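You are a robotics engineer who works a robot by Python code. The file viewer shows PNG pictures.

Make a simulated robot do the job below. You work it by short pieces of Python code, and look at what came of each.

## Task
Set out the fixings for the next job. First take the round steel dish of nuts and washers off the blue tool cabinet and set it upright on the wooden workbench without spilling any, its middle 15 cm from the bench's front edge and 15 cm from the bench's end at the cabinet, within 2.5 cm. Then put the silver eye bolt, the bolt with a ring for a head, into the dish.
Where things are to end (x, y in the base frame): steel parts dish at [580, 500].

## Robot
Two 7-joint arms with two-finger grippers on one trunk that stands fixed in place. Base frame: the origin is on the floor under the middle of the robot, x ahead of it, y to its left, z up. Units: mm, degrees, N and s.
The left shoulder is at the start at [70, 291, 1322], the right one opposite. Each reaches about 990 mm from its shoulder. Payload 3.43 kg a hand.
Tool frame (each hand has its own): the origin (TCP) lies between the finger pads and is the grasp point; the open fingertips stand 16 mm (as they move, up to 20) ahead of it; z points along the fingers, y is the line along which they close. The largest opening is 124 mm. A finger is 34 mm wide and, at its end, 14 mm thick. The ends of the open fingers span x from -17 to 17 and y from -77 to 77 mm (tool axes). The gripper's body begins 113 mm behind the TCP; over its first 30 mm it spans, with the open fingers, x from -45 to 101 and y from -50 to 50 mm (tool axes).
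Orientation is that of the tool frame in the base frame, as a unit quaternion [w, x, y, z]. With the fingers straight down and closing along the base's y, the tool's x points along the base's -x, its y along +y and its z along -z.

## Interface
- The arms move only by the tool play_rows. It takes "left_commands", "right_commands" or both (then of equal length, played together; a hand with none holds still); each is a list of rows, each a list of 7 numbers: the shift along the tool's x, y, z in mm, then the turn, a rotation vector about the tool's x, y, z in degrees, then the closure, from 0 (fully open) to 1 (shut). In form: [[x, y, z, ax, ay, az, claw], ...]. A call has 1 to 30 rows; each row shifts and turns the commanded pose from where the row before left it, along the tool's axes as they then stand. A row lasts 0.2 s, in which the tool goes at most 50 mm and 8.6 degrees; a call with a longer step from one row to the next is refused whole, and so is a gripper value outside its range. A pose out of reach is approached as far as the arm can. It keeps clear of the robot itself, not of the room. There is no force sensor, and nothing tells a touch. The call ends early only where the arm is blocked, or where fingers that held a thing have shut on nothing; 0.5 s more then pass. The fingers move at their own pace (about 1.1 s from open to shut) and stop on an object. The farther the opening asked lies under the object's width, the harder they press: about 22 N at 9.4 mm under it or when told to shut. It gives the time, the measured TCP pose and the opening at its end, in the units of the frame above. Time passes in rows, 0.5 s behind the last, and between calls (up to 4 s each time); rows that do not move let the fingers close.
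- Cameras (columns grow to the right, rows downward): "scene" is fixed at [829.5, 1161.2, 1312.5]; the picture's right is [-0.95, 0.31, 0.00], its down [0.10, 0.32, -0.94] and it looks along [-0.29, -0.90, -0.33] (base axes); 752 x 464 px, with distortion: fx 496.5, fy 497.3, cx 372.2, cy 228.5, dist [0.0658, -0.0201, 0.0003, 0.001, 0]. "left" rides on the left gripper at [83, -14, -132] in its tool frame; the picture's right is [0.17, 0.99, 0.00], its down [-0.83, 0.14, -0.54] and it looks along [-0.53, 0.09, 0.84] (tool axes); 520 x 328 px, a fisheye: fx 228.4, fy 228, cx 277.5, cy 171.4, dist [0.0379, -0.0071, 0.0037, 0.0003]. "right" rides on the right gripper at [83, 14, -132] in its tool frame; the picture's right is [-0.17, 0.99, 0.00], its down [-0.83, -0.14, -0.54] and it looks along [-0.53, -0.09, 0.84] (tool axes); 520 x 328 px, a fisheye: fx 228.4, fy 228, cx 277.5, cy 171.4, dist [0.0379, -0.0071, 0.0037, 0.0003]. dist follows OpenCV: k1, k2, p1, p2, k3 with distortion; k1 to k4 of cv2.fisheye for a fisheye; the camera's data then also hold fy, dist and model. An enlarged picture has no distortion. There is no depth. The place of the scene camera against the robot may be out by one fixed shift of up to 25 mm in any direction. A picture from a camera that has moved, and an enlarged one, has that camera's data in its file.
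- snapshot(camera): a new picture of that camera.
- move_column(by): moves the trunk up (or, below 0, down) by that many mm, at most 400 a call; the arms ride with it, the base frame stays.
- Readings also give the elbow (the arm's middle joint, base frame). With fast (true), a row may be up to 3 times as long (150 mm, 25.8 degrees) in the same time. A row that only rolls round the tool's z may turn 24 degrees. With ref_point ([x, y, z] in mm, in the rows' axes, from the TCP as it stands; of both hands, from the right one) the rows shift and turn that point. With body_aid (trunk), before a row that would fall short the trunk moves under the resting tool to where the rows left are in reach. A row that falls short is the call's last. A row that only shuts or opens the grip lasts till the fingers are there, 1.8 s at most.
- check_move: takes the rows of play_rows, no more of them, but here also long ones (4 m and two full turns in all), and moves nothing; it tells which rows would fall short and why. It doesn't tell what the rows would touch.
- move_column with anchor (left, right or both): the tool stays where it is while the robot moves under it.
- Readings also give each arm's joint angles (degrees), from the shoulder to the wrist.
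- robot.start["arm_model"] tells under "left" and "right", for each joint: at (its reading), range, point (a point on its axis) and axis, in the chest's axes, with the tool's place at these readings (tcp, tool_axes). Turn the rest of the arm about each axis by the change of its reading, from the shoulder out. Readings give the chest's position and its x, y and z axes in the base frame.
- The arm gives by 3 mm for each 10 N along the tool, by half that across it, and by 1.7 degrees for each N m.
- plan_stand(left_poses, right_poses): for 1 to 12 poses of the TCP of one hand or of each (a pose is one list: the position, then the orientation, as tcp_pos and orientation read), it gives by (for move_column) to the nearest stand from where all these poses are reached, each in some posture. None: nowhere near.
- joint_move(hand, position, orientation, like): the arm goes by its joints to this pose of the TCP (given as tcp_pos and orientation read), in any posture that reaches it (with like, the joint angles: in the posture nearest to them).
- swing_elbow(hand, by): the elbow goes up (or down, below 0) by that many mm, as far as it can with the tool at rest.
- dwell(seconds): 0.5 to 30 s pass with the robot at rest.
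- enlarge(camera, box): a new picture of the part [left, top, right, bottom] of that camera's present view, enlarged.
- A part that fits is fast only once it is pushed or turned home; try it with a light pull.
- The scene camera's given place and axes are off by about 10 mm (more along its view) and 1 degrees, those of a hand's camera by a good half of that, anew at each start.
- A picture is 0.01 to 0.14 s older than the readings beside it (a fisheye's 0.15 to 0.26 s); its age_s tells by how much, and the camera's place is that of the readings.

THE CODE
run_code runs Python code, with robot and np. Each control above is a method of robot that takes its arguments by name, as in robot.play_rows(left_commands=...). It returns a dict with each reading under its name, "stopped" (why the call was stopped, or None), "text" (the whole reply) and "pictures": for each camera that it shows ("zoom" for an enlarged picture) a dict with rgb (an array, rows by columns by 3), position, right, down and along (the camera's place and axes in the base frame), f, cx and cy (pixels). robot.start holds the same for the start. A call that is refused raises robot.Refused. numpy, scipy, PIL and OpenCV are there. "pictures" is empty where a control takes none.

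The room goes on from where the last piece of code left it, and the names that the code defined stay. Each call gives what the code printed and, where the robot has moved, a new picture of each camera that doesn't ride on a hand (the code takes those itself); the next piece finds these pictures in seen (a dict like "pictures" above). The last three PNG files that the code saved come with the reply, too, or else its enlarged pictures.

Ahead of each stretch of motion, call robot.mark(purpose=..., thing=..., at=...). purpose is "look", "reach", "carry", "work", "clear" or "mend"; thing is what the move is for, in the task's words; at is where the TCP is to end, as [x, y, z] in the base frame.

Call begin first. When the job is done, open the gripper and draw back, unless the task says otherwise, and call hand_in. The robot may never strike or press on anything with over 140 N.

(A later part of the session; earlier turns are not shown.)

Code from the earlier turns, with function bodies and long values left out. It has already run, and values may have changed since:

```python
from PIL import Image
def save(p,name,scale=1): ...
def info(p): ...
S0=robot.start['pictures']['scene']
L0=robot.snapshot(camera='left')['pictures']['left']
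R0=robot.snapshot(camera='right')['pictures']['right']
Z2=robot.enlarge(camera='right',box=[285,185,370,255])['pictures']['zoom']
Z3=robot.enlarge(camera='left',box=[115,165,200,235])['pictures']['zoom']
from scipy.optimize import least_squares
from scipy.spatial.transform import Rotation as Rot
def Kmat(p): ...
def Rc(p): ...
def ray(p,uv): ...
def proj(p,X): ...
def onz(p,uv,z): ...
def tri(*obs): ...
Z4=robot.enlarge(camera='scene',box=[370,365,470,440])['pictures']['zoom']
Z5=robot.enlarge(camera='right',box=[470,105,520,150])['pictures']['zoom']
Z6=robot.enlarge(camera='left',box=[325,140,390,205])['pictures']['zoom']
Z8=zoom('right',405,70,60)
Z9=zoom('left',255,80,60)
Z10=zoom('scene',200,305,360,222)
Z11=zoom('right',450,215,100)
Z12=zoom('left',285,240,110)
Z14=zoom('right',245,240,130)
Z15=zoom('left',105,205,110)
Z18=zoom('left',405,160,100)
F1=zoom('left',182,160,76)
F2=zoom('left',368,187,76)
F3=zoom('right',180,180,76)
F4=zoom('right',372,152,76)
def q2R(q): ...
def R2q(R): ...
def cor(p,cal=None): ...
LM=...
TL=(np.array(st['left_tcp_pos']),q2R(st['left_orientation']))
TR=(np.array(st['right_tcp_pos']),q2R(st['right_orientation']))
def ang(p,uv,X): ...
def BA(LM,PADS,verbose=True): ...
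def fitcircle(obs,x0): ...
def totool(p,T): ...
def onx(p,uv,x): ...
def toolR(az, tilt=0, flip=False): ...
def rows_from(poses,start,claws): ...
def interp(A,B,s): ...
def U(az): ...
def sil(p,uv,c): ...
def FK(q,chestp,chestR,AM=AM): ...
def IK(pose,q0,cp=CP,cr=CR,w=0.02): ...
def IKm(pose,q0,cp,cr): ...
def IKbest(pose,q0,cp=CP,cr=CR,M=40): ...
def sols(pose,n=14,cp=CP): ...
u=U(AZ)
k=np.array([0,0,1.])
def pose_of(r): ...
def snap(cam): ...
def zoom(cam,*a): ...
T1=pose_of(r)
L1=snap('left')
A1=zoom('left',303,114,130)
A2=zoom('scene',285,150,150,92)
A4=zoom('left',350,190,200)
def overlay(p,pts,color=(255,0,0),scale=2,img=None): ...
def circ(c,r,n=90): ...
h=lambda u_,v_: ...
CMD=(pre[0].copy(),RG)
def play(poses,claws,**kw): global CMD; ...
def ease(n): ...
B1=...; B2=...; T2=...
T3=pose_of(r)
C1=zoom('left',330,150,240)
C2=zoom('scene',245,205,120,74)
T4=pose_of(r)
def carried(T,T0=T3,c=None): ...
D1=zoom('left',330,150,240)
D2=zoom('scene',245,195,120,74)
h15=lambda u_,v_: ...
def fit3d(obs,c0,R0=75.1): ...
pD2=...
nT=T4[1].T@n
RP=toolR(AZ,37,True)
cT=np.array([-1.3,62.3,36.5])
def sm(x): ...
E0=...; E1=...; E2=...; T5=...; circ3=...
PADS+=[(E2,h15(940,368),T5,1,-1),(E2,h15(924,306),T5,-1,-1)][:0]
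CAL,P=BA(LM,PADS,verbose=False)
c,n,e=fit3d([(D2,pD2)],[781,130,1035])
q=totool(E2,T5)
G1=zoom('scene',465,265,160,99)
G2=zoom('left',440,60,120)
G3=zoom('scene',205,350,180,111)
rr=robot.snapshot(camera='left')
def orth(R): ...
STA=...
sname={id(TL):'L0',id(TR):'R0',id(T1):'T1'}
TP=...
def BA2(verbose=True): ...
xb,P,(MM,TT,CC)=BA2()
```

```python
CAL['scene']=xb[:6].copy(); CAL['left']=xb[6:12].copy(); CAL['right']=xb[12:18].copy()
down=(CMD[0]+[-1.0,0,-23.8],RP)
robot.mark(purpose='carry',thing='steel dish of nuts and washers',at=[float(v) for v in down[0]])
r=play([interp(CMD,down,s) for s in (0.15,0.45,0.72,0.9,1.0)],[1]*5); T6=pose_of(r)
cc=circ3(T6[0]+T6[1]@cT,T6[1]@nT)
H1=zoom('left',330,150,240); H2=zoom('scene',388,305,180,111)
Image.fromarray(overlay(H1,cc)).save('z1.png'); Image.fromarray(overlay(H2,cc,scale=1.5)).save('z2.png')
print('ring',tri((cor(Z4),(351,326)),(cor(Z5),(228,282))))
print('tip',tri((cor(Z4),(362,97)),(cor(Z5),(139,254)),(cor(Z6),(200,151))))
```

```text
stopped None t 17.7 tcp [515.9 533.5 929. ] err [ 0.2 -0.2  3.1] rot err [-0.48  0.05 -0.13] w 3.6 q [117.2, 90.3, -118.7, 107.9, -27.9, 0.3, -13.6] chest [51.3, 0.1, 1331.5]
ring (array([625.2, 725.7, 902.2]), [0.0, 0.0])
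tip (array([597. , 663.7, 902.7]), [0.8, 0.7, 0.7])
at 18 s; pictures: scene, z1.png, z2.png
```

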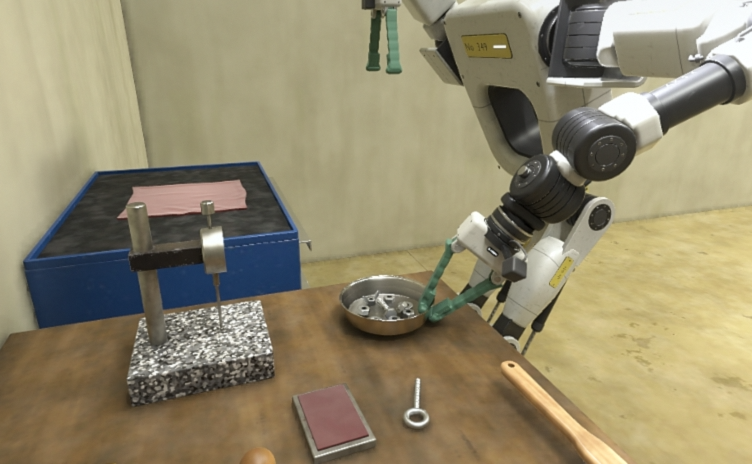

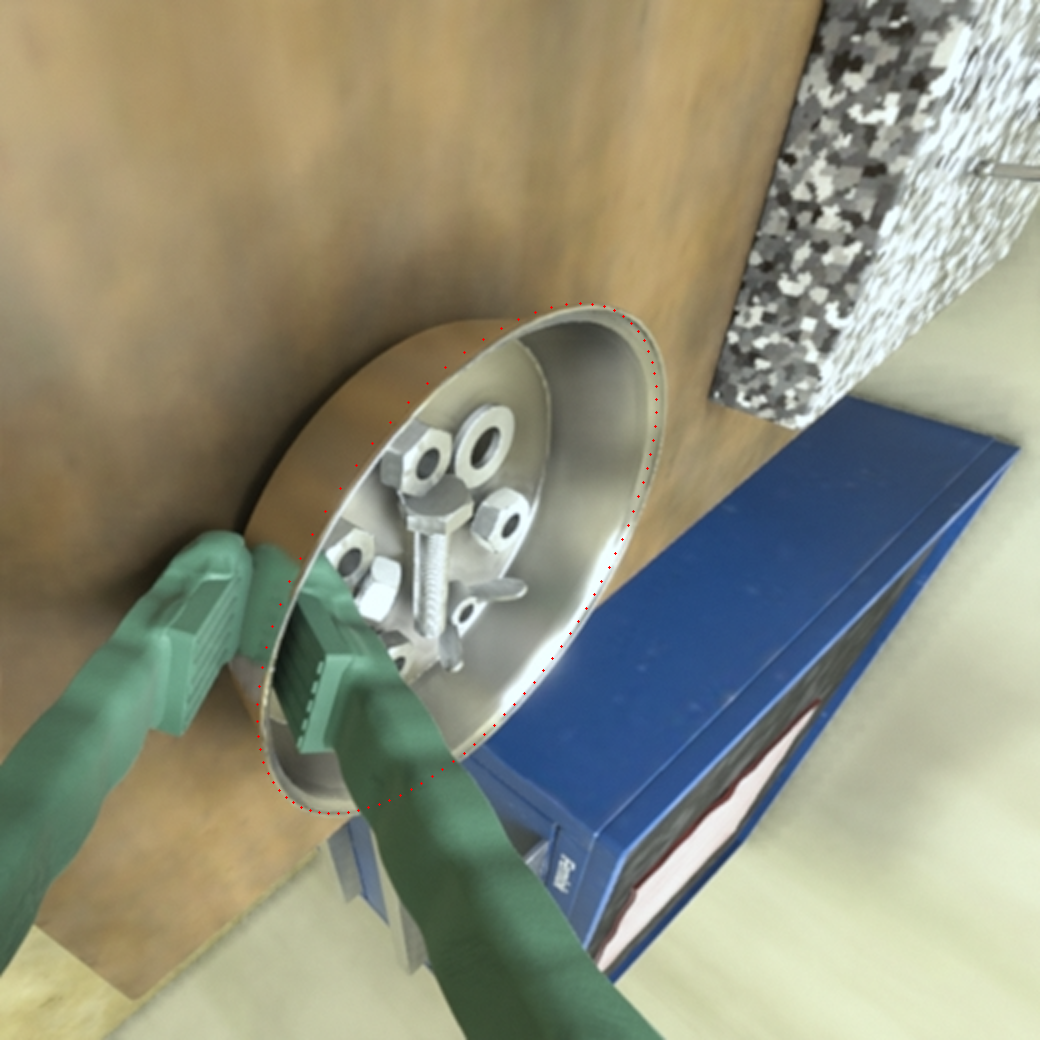

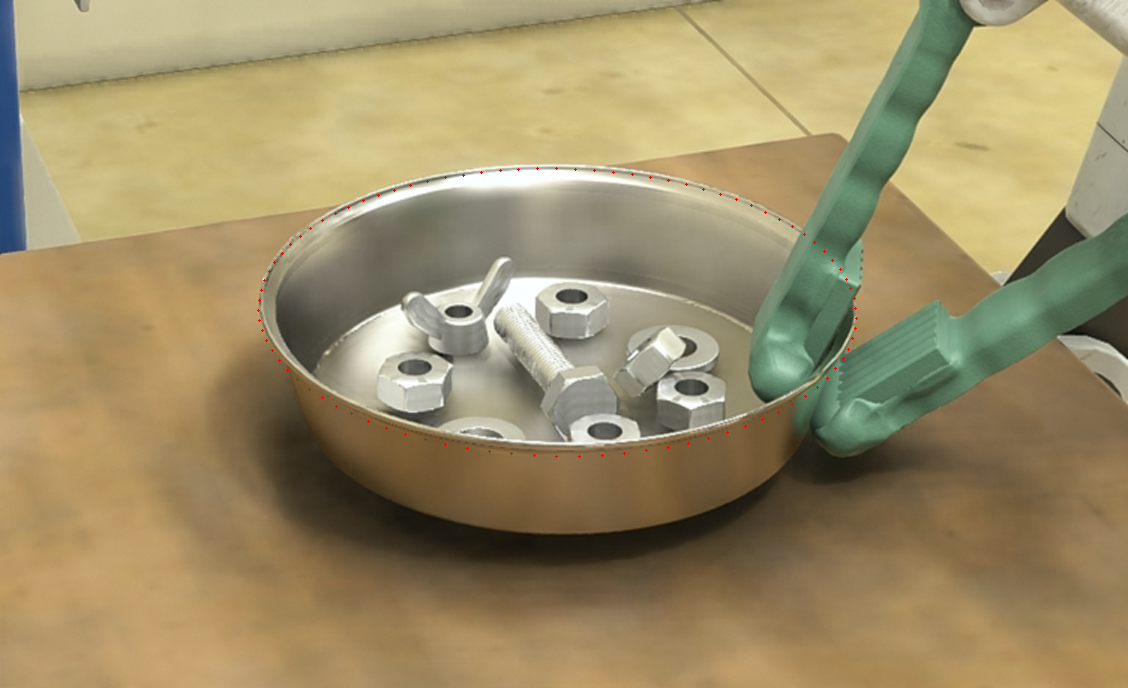

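```python
p0=CMD[0]+[0,0,2.5]
out=np.sin(np.radians(23))*u+np.cos(np.radians(23))*k
RB=toolR(155.5,0,True); bg=np.array([610.7,693.8,917.5])
poses1=[(p0,RP),(p0,RP),(p0,RP)]+[(p0+out*d,RP) for d in (6,22,42,55)]
cl1=[0.88]*7
a=p0+out*55; b=bg+[0,0,32]
poses2=[]
N=9
for i in range(1,N+1):
    s=sm(i/N); p=a+(b-a)*s; p[2]+=22*4*s*(1-s)
    poses2.append((p,interp((a,RP),(b,RB),s)[1]))
c=robot.check_move(left_commands=rows_from(poses1+poses2+[(bg-[0,0,3],RB)],CMD,[0.8]*(len(poses1)+N+1))); print(c['text'])
robot.mark(purpose='clear',thing='steel dish of nuts and washers',at=[float(v) for v in a])
r=play(poses1,cl1)
if 'every row' in c['text'] and r['stopped'] is None and r['left_width']>10:
    robot.mark(purpose='reach',thing='silver eye bolt',at=[float(v) for v in bg])
    r=play(poses2,[0.8]*N); T7=pose_of(r)
    I1=zoom('left',275,135,200); I2=zoom('scene',420,385,160,99); I3=zoom('scene',388,305,180,111)
    save(I1,'z1.png',2);save(I2,'z2.png',1.5)
    Image.fromarray(overlay(I3,circ([580,500,939.5],75.1),scale=1.5)).save('z3.png')
```

```text
every row is in reach
stopped None t 19.5 tcp [496.3 542.  977. ] err [-0.2 -1.5 -2. ] rot err [-0.04  0.05 -0.17] w 15.1 q [120.4, 96.3, -111.2, 112.6, -39.2, 1.4, -13.0] chest [51.5, 0.1, 1331.4]
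stopped None t 21.8 tcp [610.8 694.2 948.4] err [ 0.1  0.4 -1.1] rot err [-0.35 -0.09  0.25] w 24.9 q [118.6, 42.8, -132.8, 30.0, -69.2, 35.9, -31.6] chest [51.7, 0.3, 1331.3]
at 22 s; pictures: scene, z1.png, z2.png, z3.png
```

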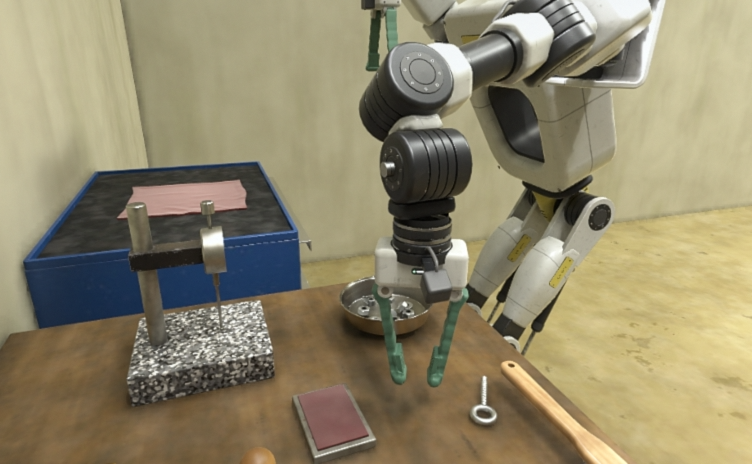

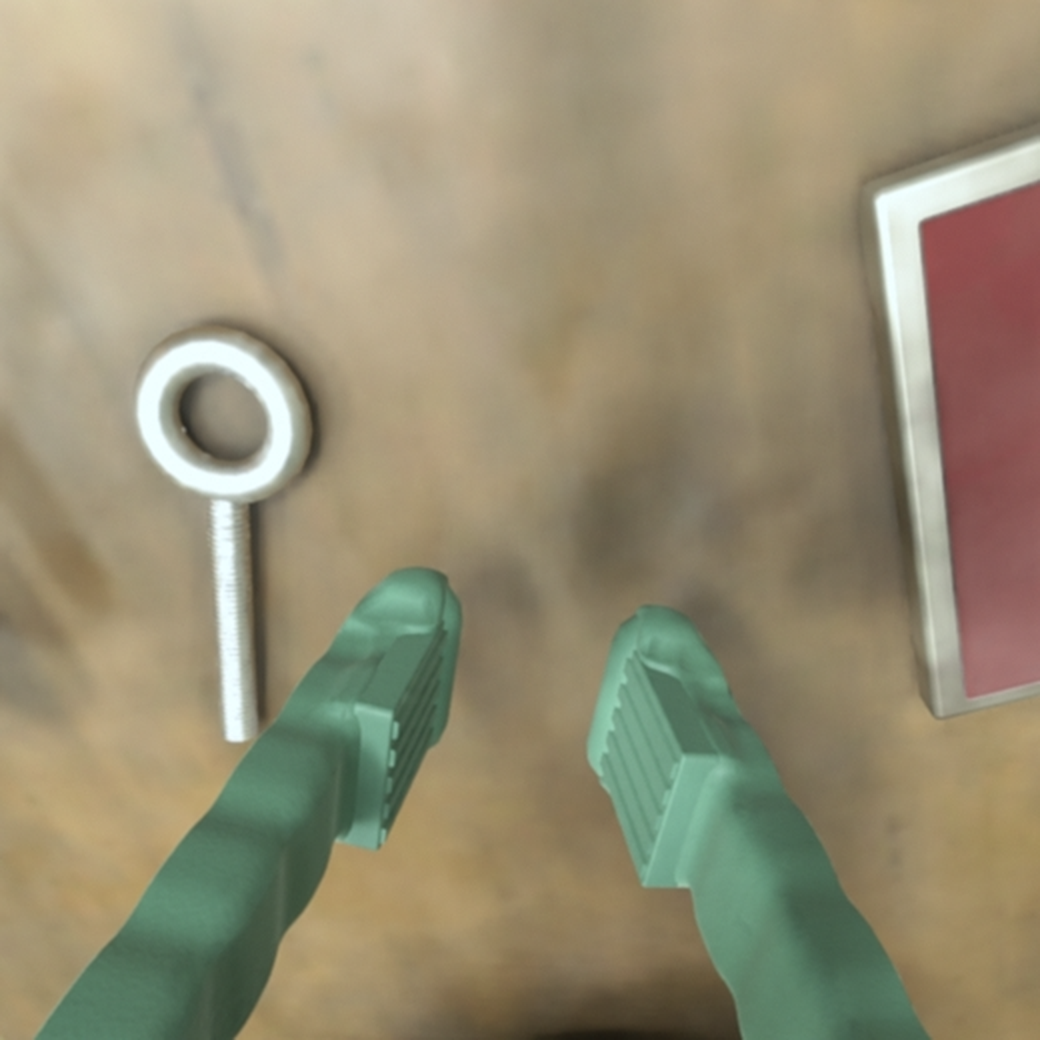

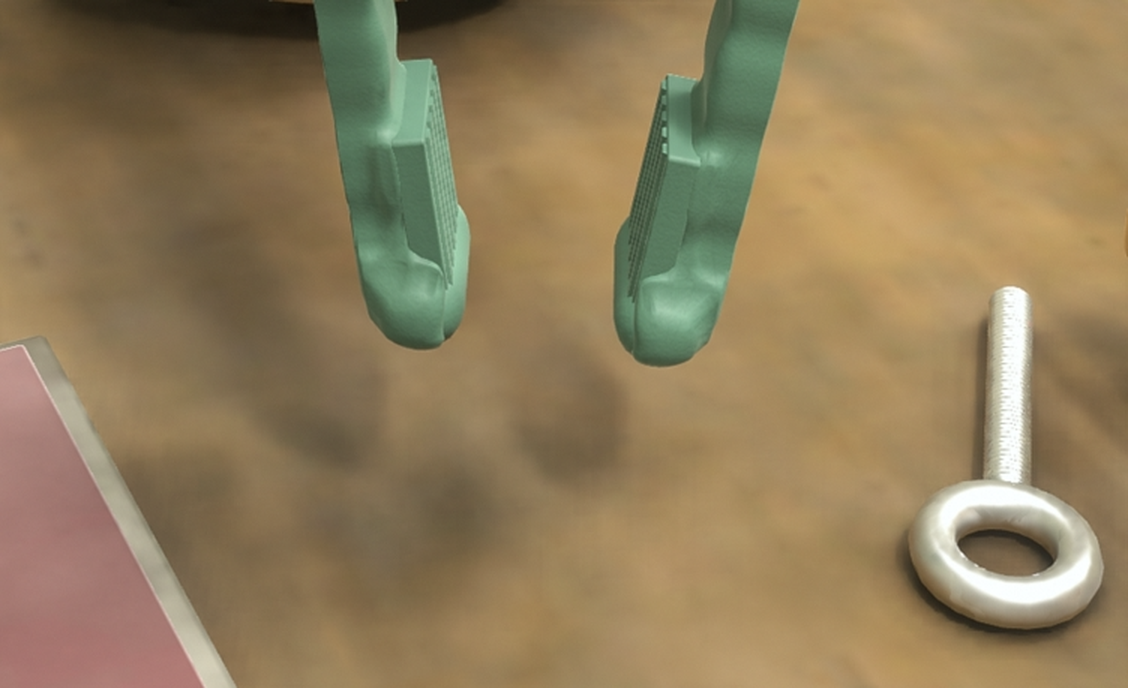

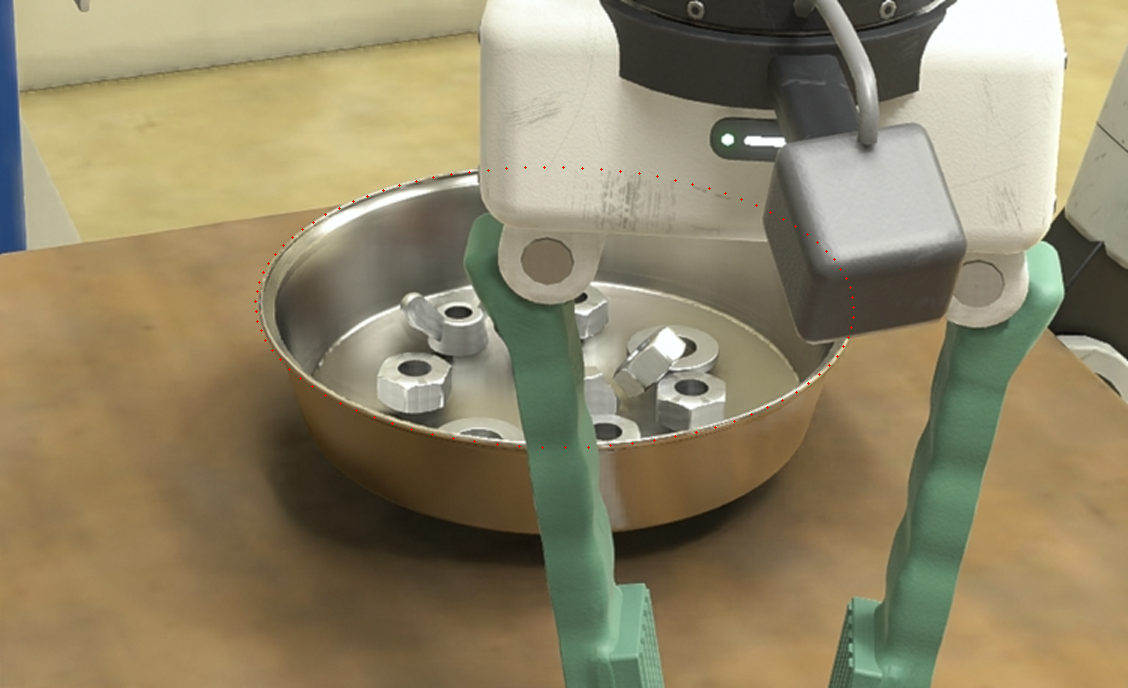

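```python
ringP,e1=tri((cor(I1),h(224,415)),(cor(I2),h15(1006,552)));tipP,e2=tri((cor(I1),h(240.5,736)),(cor(I2),h15(1010,301)))
print(ringP,e1,tipP,e2)
print(onz(cor(I1),[h(224,415),h(229.5,510),h(240.5,736)],903),onz(cor(I2),[h15(1006,552),h15(1007,470),h15(1010,301)],903))
print('ink',onz(cor(I1),[h(920,223),h(967,697)],912),P['ink3'],P['ink1'])
print(T7[1].T@(I1['position']-T7[0]))
J0=snap('left'); J1=zoom('scene',500,395,200,124); J2=zoom('right',490,100,60)
save(J0,'z1.png',2);save(J1,'z2.png',1.5);save(J2,'z3.png',1.5)
```

```text
[559.3 748.  905.8] [7.9, 7.9] [524.2 679.9 898.2] [13.2, 13.2]
[[566.273 745.25  903.   ]
 [559.7   728.378 903.   ]
 [540.268 679.755 903.   ]] [[548.816 745.573 903.   ]
 [538.107 727.506 903.   ]
 [513.477 686.285 903.   ]]
ink [[686.87  746.698 912.   ]
 [691.935 655.81  912.   ]] [688.156 742.464 911.906] [692.603 651.889 911.792]
[  83.981  -14.094 -134.119]
at 22 s; pictures: z1.png, z2.png, z3.png
```

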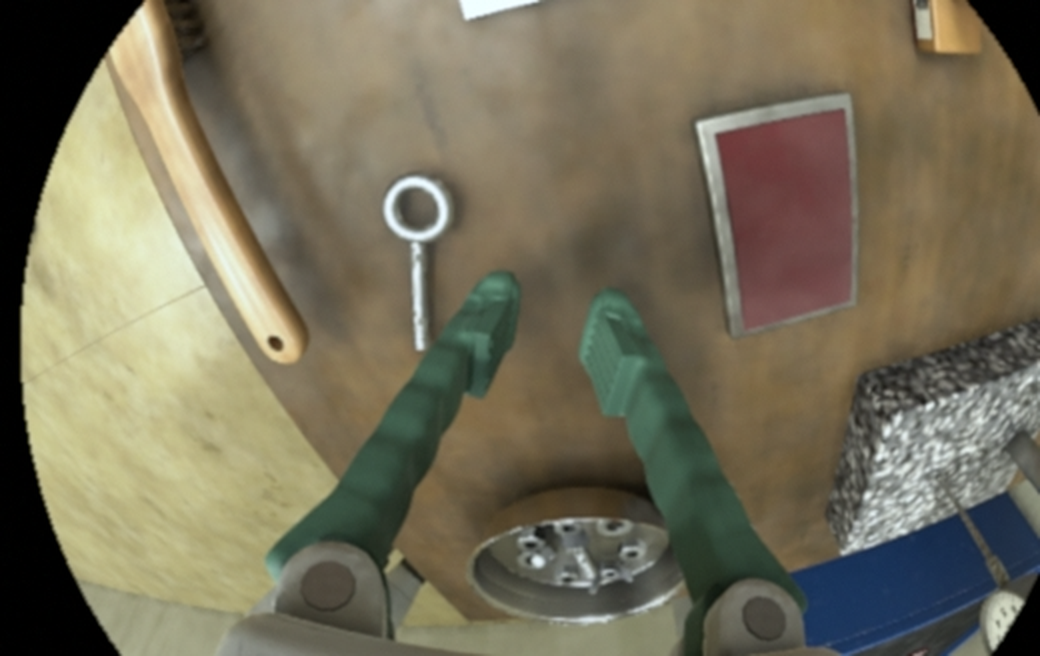

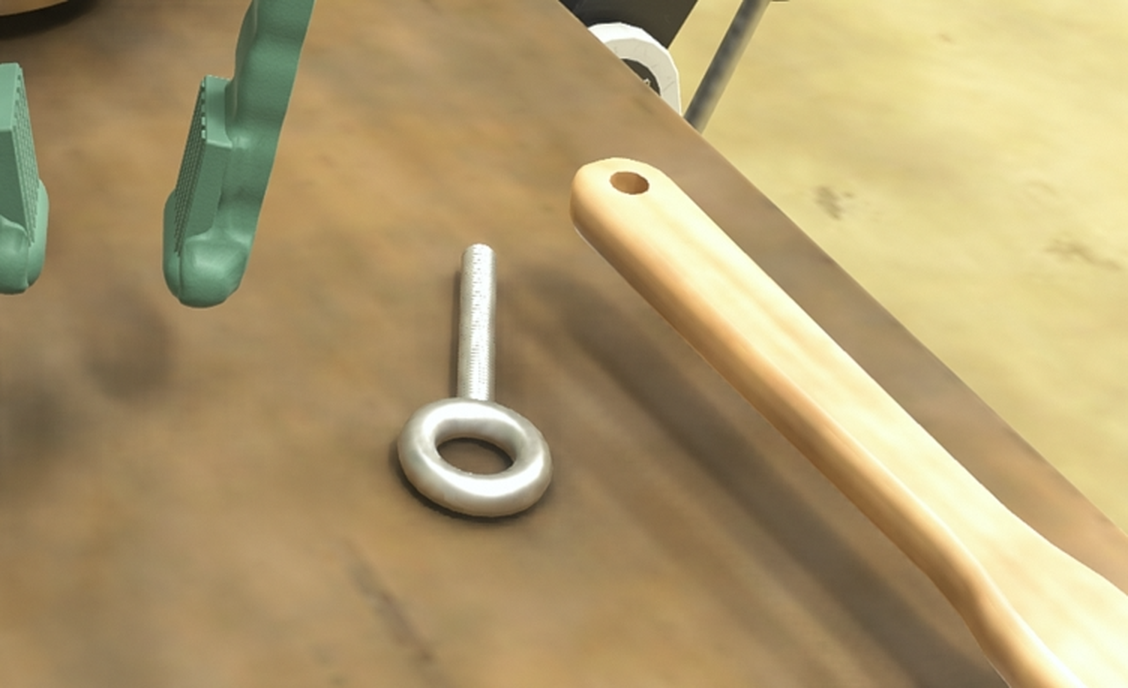

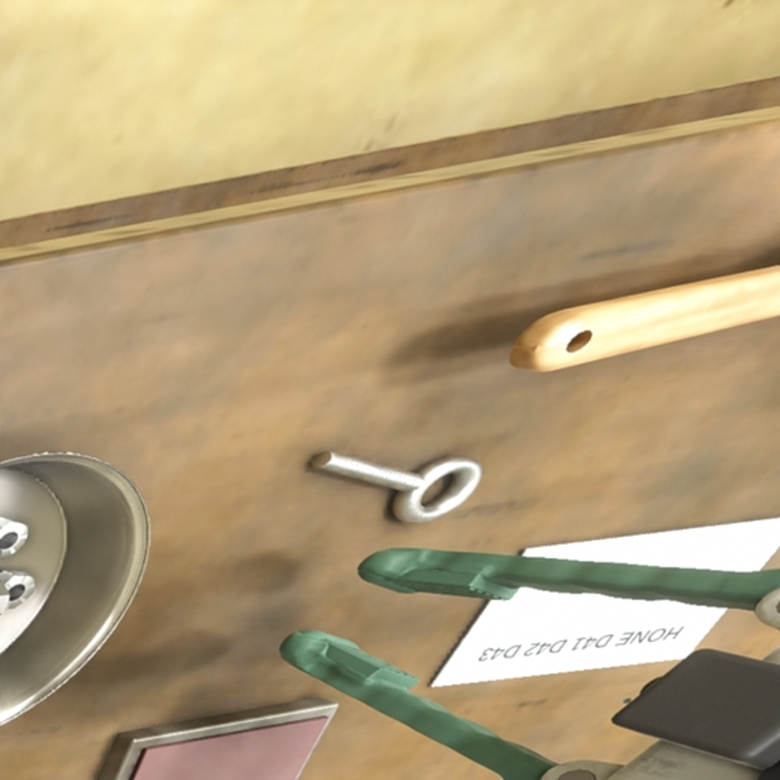

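```python
print('J0',onz(cor(J0),[h(416,208),h(421,347)],903))
print('J1',onz(cor(J1),[h15(474,455),h15(479,255)],903))
print('J2',onz(cor(J2),[h15(437,490),h15(320,461)],903))
print('seen',onz(cor(S0),[(483,415),(484,378)],903))
print(info(I2),info(I1),info(J1))
K1=zoom('left',200,130,130); K2=zoom('scene',490,395,120,74); K3=snap('scene')
save(K1,'z1.png',2);save(K2,'z2.png',1.5);save(K3,'z3.png',1.5)
```

```text
J0 [[564.782 745.464 903.   ]
 [539.561 680.397 903.   ]]
J1 [[548.984 745.346 903.   ]
 [513.215 686.085 903.   ]]
J2 [[568.325 740.457 903.   ]
 [543.713 676.086 903.   ]]
seen [[549.665 745.815 903.   ]
 [512.953 685.955 903.   ]]
{'position': array([ 829.5, 1161.2, 1312.5]), 'right': array([-0.952,  0.308,  0.   ]), 'down': array([ 0.103,  0.319, -0.942]), 'along': array([-0.29 , -0.897, -0.335]), 'f': 2336.9, 'cx': 153.2, 'cy': -496.5, 'age_s': 0.041, 'cam': 'scene'} {'position': array([ 632.5,  776.9, 1082.3]), 'right': array([ 0.966, -0.26 ,  0.004]), 'down': array([-0.221, -0.811,  0.541]), 'along': array([-0.137, -0.523, -0.841]), 'f': 494.3, 'cx': 267.3, 'cy': 362.8, 'age_s': 0.181, 'cam': 'left'} {'position': array([ 829.5, 1161.2, 1312.5]), 'right': array([-0.952,  0.308,  0.   ]), 'down': array([ 0.103,  0.319, -0.942]), 'along': array([-0.29 , -0.897, -0.335]), 'f': 1860.2, 'cx': -95.1, 'cy': -384.5, 'age_s': 0.041, 'cam': 'scene'}
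at 22 s; pictures: z1.png, z2.png, z3.png
```

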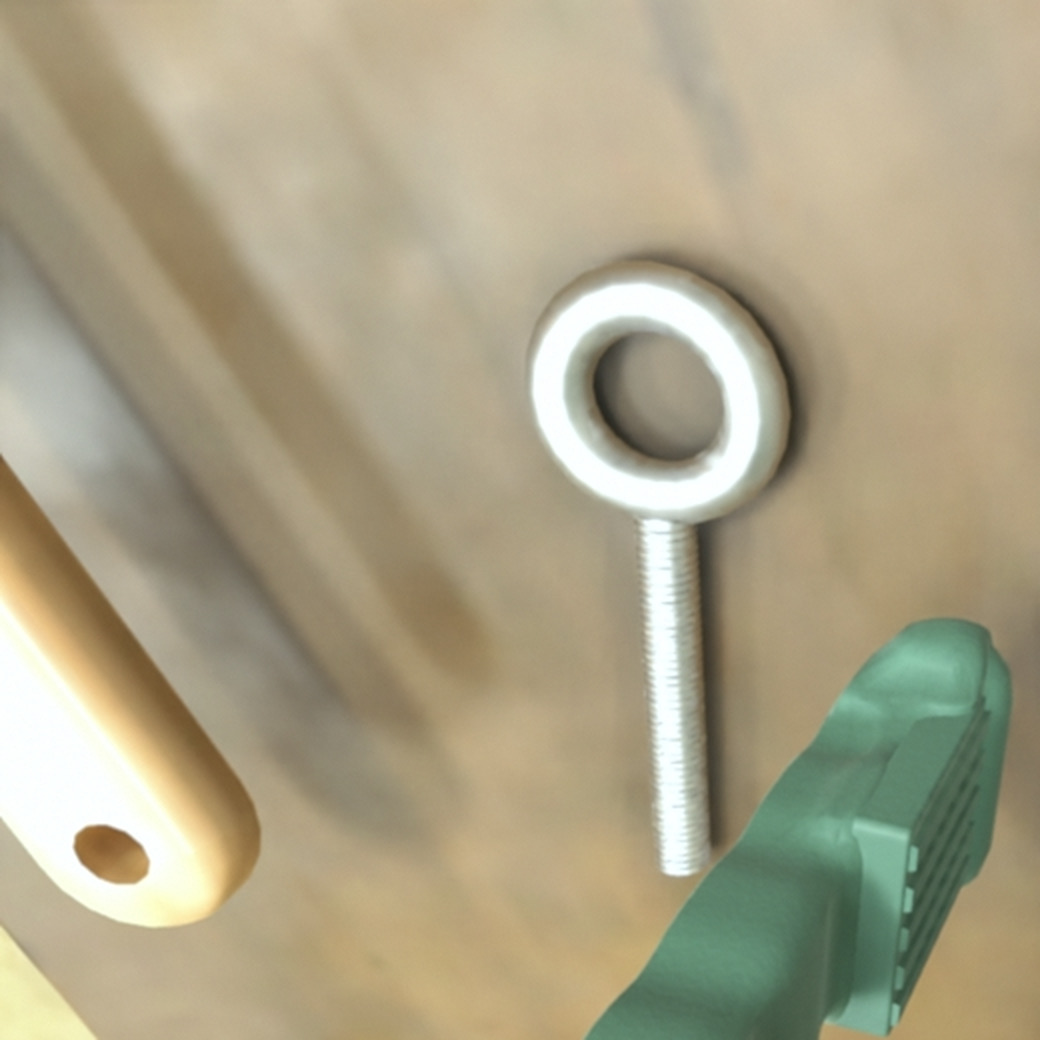

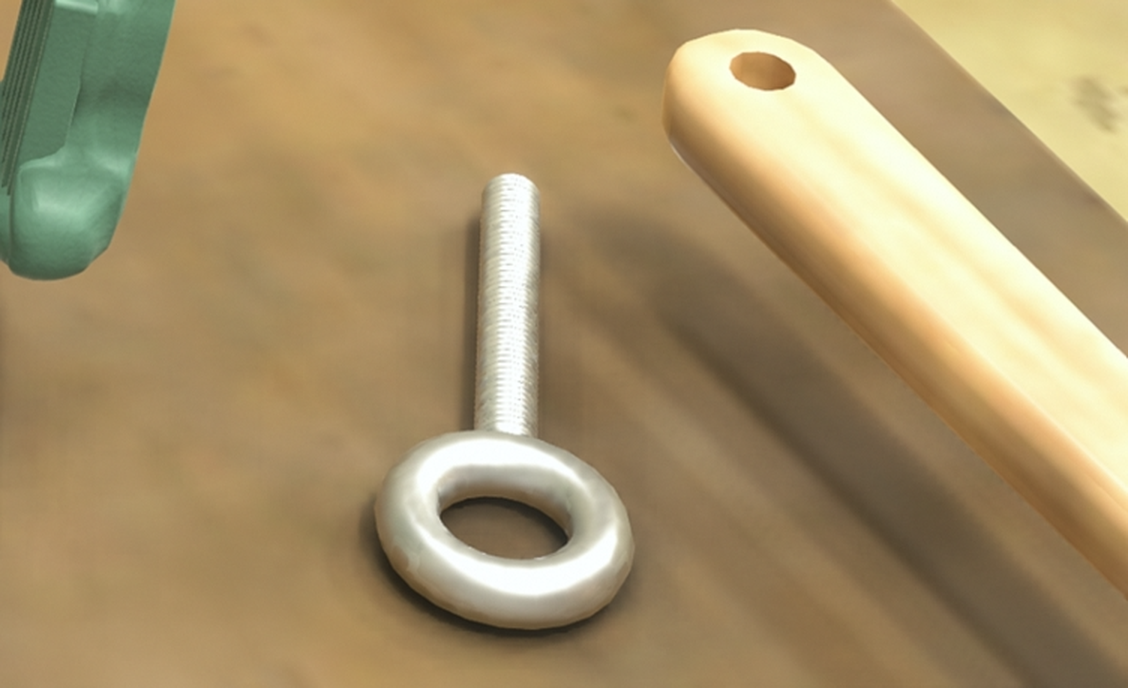

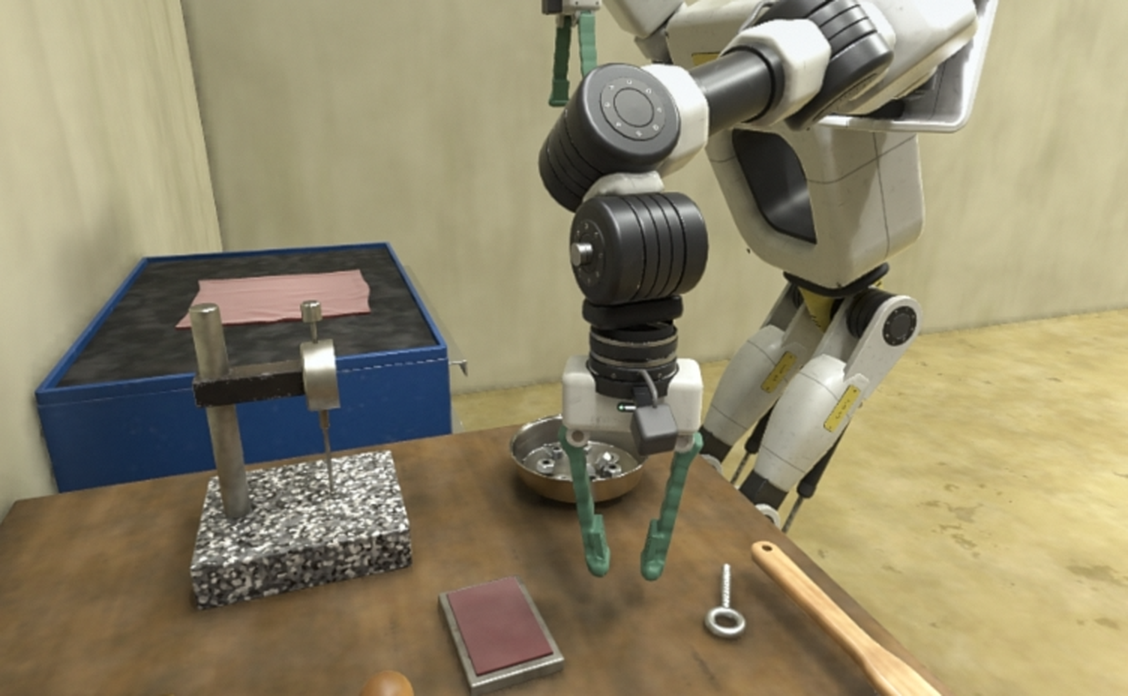

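```python
r=robot.dwell(seconds=1.0); print(r['clock'],r['left_tcp_pos']); T7=pose_of(r)
K1=zoom('left',200,130,170); K2=zoom('scene',490,395,160,99); K3=zoom('right',490,100,60)
save(K1,'z1.png',2);save(K2,'z2.png',1.5);save(K3,'z3.png',1.5)
```

```text
22.8 [610.9, 694.5, 948.4]
at 23 s; pictures: scene, z1.png, z2.png, z3.png
```

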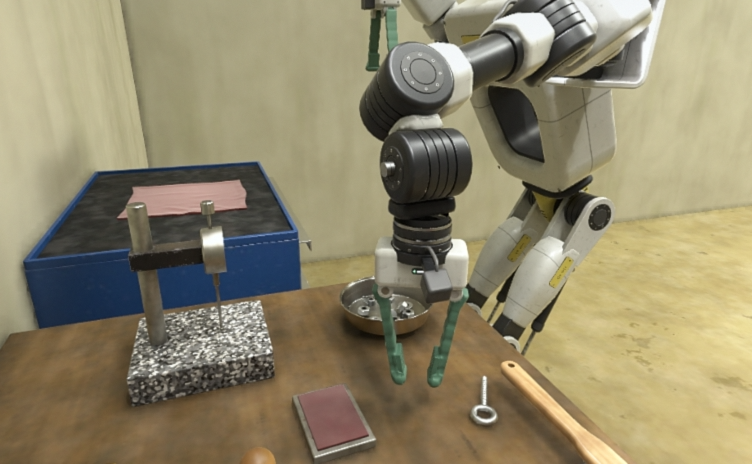

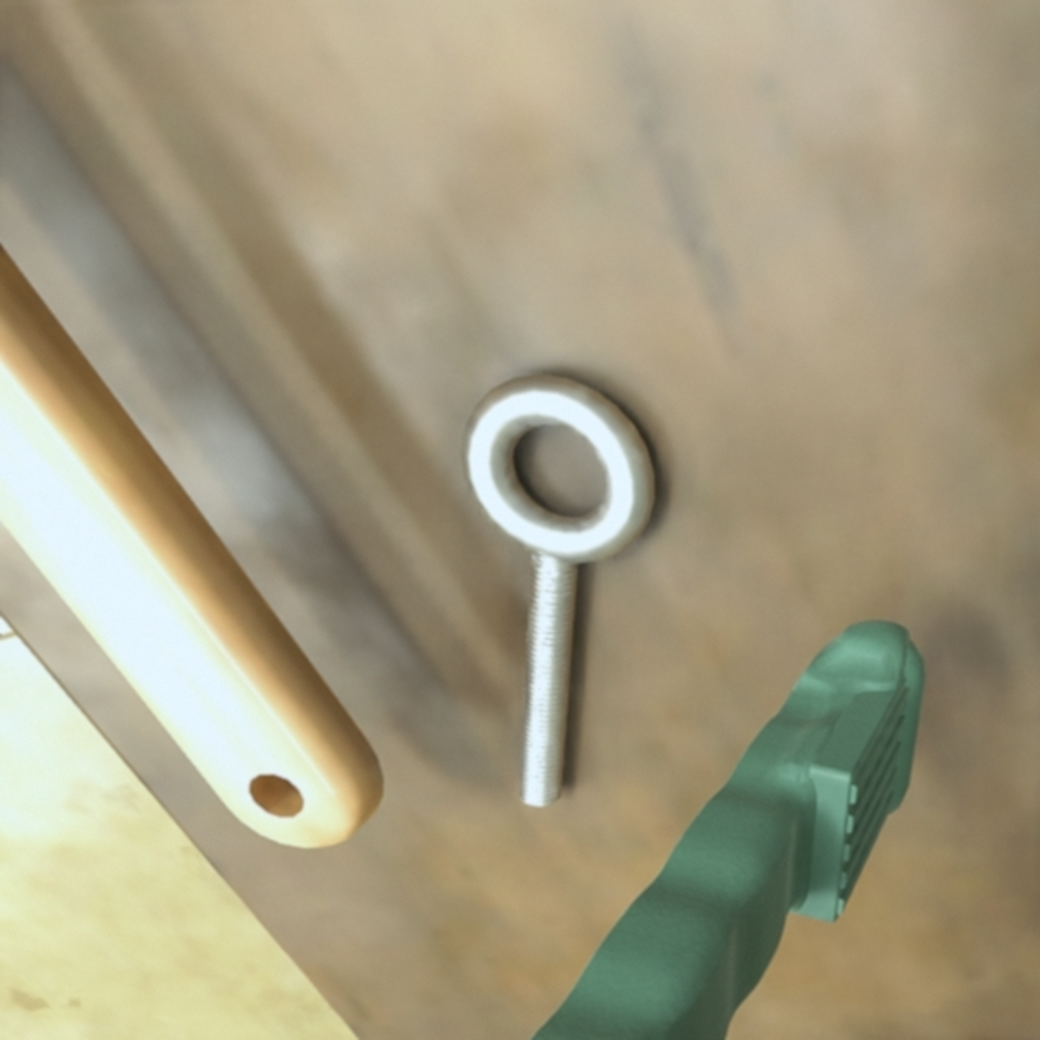

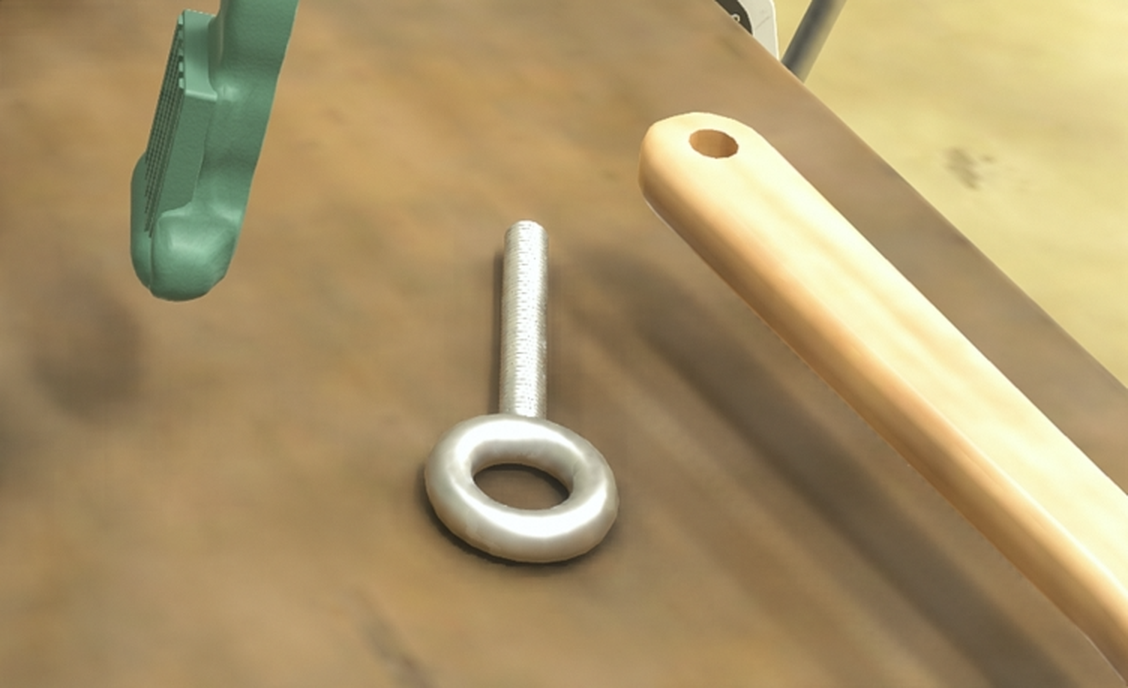

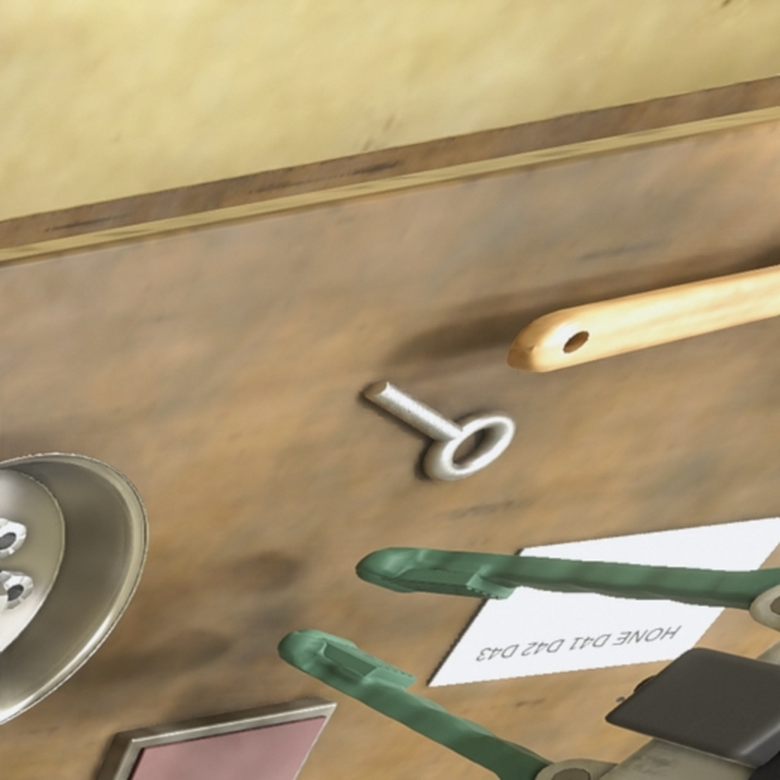

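```python
obsR=[(cor(K1),h(561,468)),(cor(K2),h15(521.5,486.5)),(cor(K3),h15(470,447))]
obsT=[(cor(K1),h(541.5,799)),(cor(K2),h15(526,235)),(cor(K3),h15(375,390))]
print(tri(*obsR),tri(*obsT),tri(*obsR[:2]),tri(*obsR[1:]),tri(obsR[0],obsR[2]))
for p,uv in obsR: print(onz(p,uv,903))
print('hole',tri((cor(K1),h(276.5,795)),(cor(K2),h15(714,143.5)),(cor(K3),h15(575,342))))
print('handle edge L',onz(cor(K1),[h(*x) for x in [(383,780),(366,738),(270,605),(150,445),(0,245)]],931))
print('handle edge S',onz(cor(K2),[h15(*x) for x in [(646,205),(760,318),(900,440),(1040,560)]],928))
print('ring edge',[np.linalg.norm(v[:2]-onz(cor(K1),h(561,468),903)[:2]).round(1) for v in onz(cor(K1),[h(*x) for x in [(467,460),(545,374),(655,478),(600,556),(490,524),(625,412)]],903)])
print('ring edge',[np.linalg.norm(v[:2]-onz(cor(K2),h15(521.5,486.5),903)[:2]).round(1) for v in onz(cor(K2),[h15(*x) for x in [(425,478),(619,497)]],903)])
print(T7[1].T@(K1['position']-T7[0]))
q=totool(I3,T7); print('pins',[onx(q,h15(*uv),14.35).round(1) for uv in [(546,261),(979,283)]])
q=totool(I2,T7); print('pad',[onx(q,h15(*uv),x).round(1) for uv,x in [((421,141),12.3),((431,61),-12.3),((669,158),12.3),((667,76),-12.3)]])
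print('outer',[onx(q,h15(*uv),x).round(1) for uv,x in [((798,5),6),((765,130),6),((745,215),6),((727,295),10),((660,366),10),((415,350),10)]])
```

```text
(array([548.5, 747.1, 902.4]), [2.2, 1.2, 1.5]) (array([512.6, 686.8, 902.4]), [2.0, 0.8, 1.4]) (array([550.3, 749.5, 906.5]), [0.9, 0.9]) (array([548.7, 745.2, 902.3]), [0.3, 0.3]) (array([548.3, 748. , 901.2]), [1.6, 1.6])
[547.629 748.967 903.   ]
[548.853 745.991 903.   ]
[548.67  744.118 903.   ]
hole (array([495.3, 716.8, 938.4]), [2.2, 1.1, 1.5])
handle edge L [[505.932 713.087 931.   ]
 [507.901 721.212 931.   ]
 [507.205 746.105 931.   ]
 [505.871 771.732 931.   ]
 [504.482 798.419 931.   ]]
handle edge S [[508.012 714.98  928.   ]
 [506.812 748.079 928.   ]
 [503.085 781.321 928.   ]
 [499.426 811.111 928.   ]]
ring edge [np.float64(15.7), np.float64(15.3), np.float64(15.8), np.float64(16.0), np.float64(17.7), np.float64(15.7)]
ring edge [np.float64(15.9), np.float64(15.9)]
[  84.152  -14.042 -133.978]
pins [array([  14.4,   38.9, -104.2]), array([  14.4,  -37.2, -104.3])]
pad [array([ 12.3,  21.4, -22.1]), array([-12.3,  21.1, -21.7]), array([ 12.3, -19.3, -21.9]), array([-12.3, -19.2, -21.7])]
outer [array([  6. , -39. , -48.3]), array([  6. , -35. , -24.3]), array([  6. , -32.6,  -7.5]), array([ 10. , -30.2,   5.6]), array([ 10. , -19.7,  20.7]), array([10. , 21.7, 21. ])]
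at 23 s; pictures: none, as the robot has not moved
```

```python
AZB=126; RB=toolR(AZB,0,True)
ringC=np.array([548.4,747.0,903]); bg=np.r_[ringC[:2],920.0]+2*RB[:,0]
a=CMD; N=10; poses=[]
for i in range(1,N+1):
    t=i/N; s=sm(t/0.65); p,R=interp(a,(bg,RB),s); p[2]=a[0][2]+(bg[2]-a[0][2])*sm((t-0.3)/0.7); poses.append((p,R))
print(np.array([p for p,_ in poses]).round(1))
c=robot.check_move(left_commands=rows_from(poses+[(bg+[0,0,120],RB),(np.array([600,520,1040]),RB),(np.array([600,520,935]),RB)],CMD,[0.66]*(N+3))); print(c['text'])
if 'every row' in c['text']:
    robot.mark(purpose='reach',thing='silver eye bolt',at=[float(v) for v in bg])
    r=play(poses,[0.66]*N); T8=pose_of(r)
    M1=zoom('left',270,160,150); M2=zoom('scene',485,395,130,80)
    save(M1,'z1.png',2);save(M2,'z2.png',1.5)
```

```text
[[606.8 697.3 949.5]
 [597.  706.1 949.5]
 [583.9 717.9 949.5]
 [570.  730.2 947.9]
 [558.2 740.8 943.7]
 [551.  747.3 937.9]
 [550.  748.2 931.6]
 [550.  748.2 925.8]
 [550.  748.2 921.6]
 [550.  748.2 920. ]]
every row is in reach
stopped None t 25.2 tcp [550.1 747.9 920.7] err [ 0.1 -0.3  0.7] rot err [-0.18  0.18 -0.36] w 42.3 q [116.7, 53.0, -126.9, 35.9, -67.9, 28.9, -65.3] chest [51.0, 0.2, 1331.8]
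at 25 s; pictures: scene, z1.png, z2.png
```

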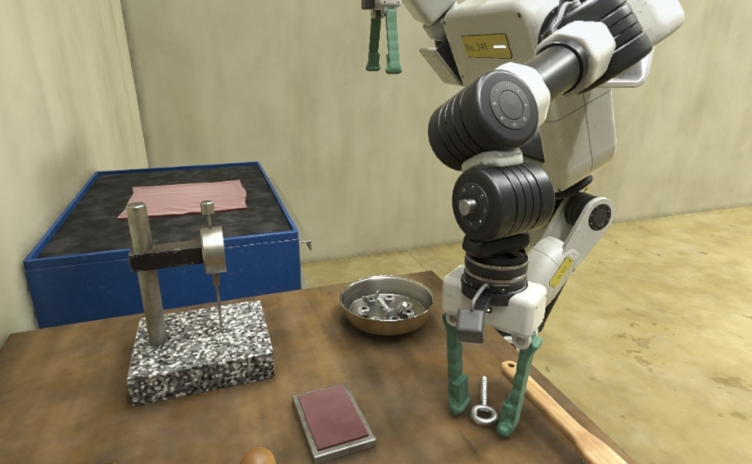

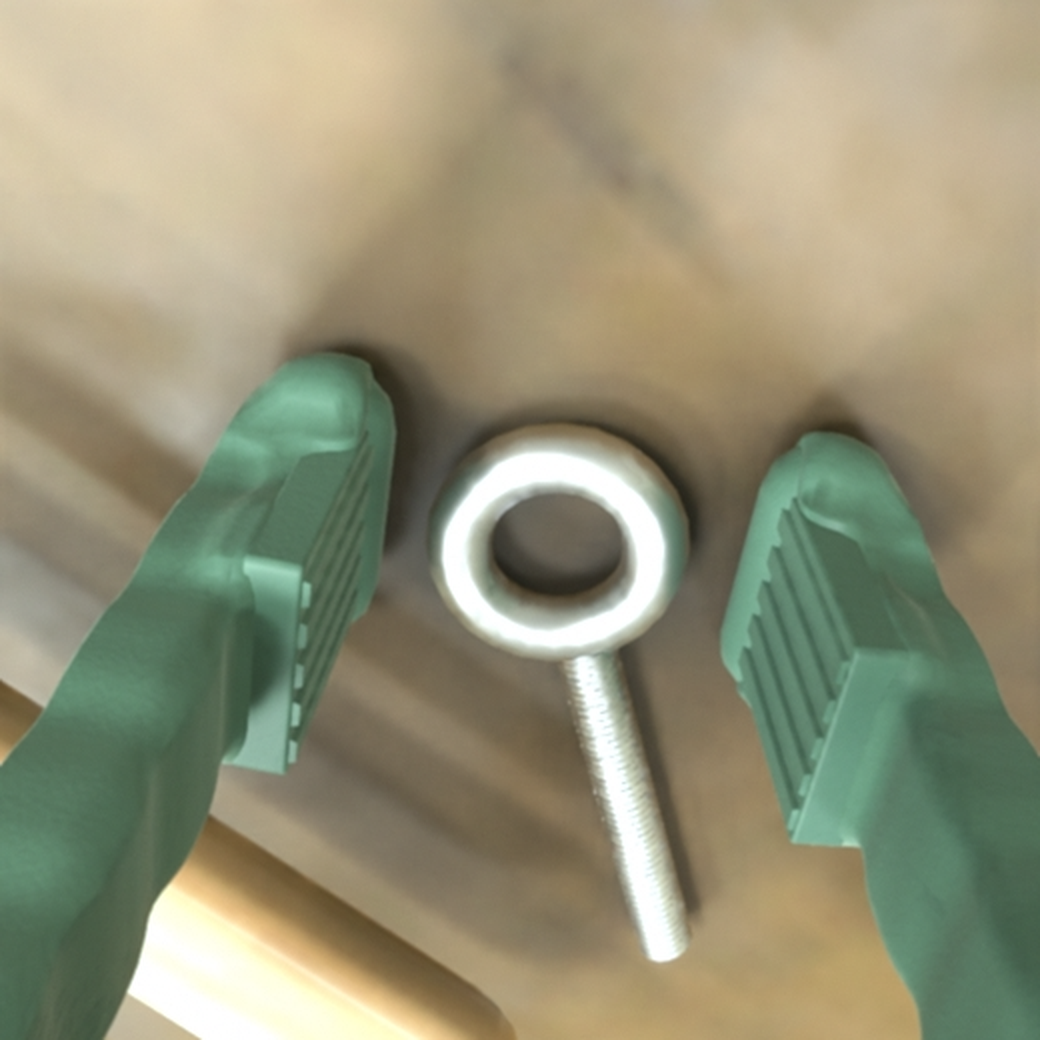

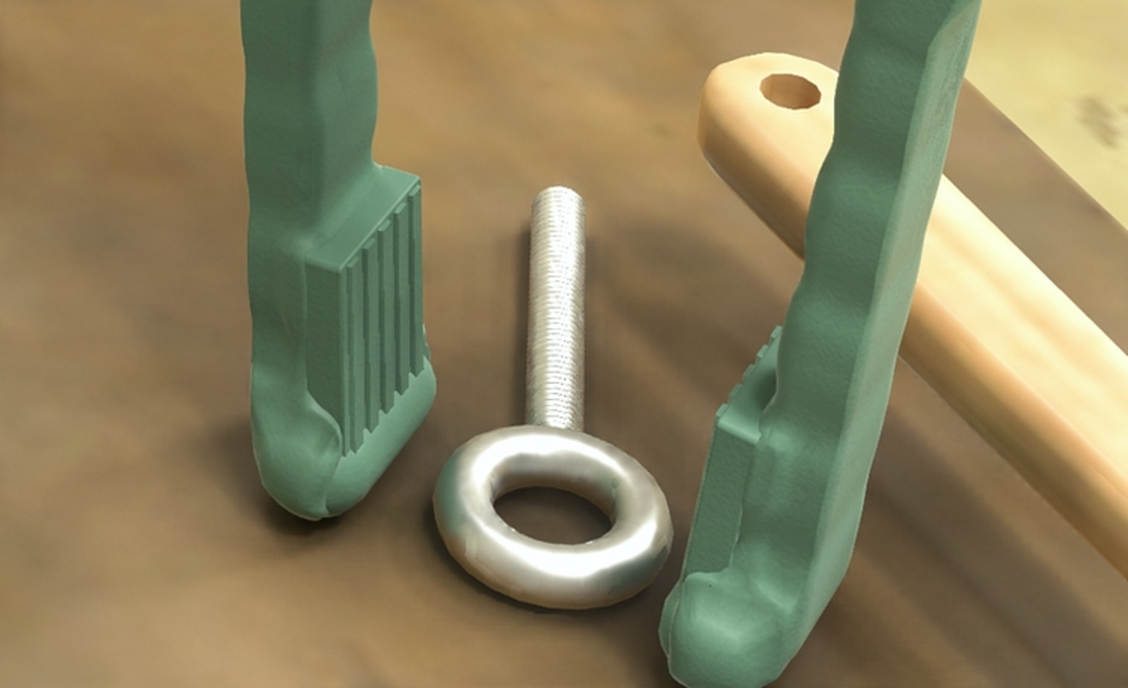

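```python
X,e=tri((cor(M1),h(559,542)),(cor(M2),h15(553.5,516))); rt=T8[1].T@(X-T8[0]); print(X,e,rt)
q=cor(M1); d1=ray(q,h(428,545)); d2=ray(q,h(690,540)); print('ang',np.degrees(np.arccos(d1@d2)), 'dia',np.linalg.norm(X-q['position'])*np.arccos(d1@d2))
dz=0.0 if rt[2]<16.3 else min(rt[2]-15.8,1.0)
print('dz',dz)
gp=(CMD[0]-[0,0,dz],RB)
r=play([gp,gp,gp],[0.72,0.82,0.82]); T9=pose_of(r)
M3=zoom('left',270,160,150); M4=zoom('scene',485,400,130,80)
save(M3,'z1.png',1.5);save(M4,'z2.png',1.5)
```

```text
[549.  747.4 904.1] [0.5, 0.5] [-1.235 -0.302 16.595]
ang 10.229073120595345 dia 31.522096595597127
dz 0.7952928892262925
stopped None t 26.4 tcp [549.7 749.1 918.9] err [-0.3  0.9 -0.3] rot err [-0.18  0.18 -0.11] w 29.5 q [116.5, 52.7, -127.1, 35.3, -67.7, 29.3, -65.5] chest [50.9, 0.1, 1331.8]
at 26 s; pictures: scene, z1.png, z2.png
```

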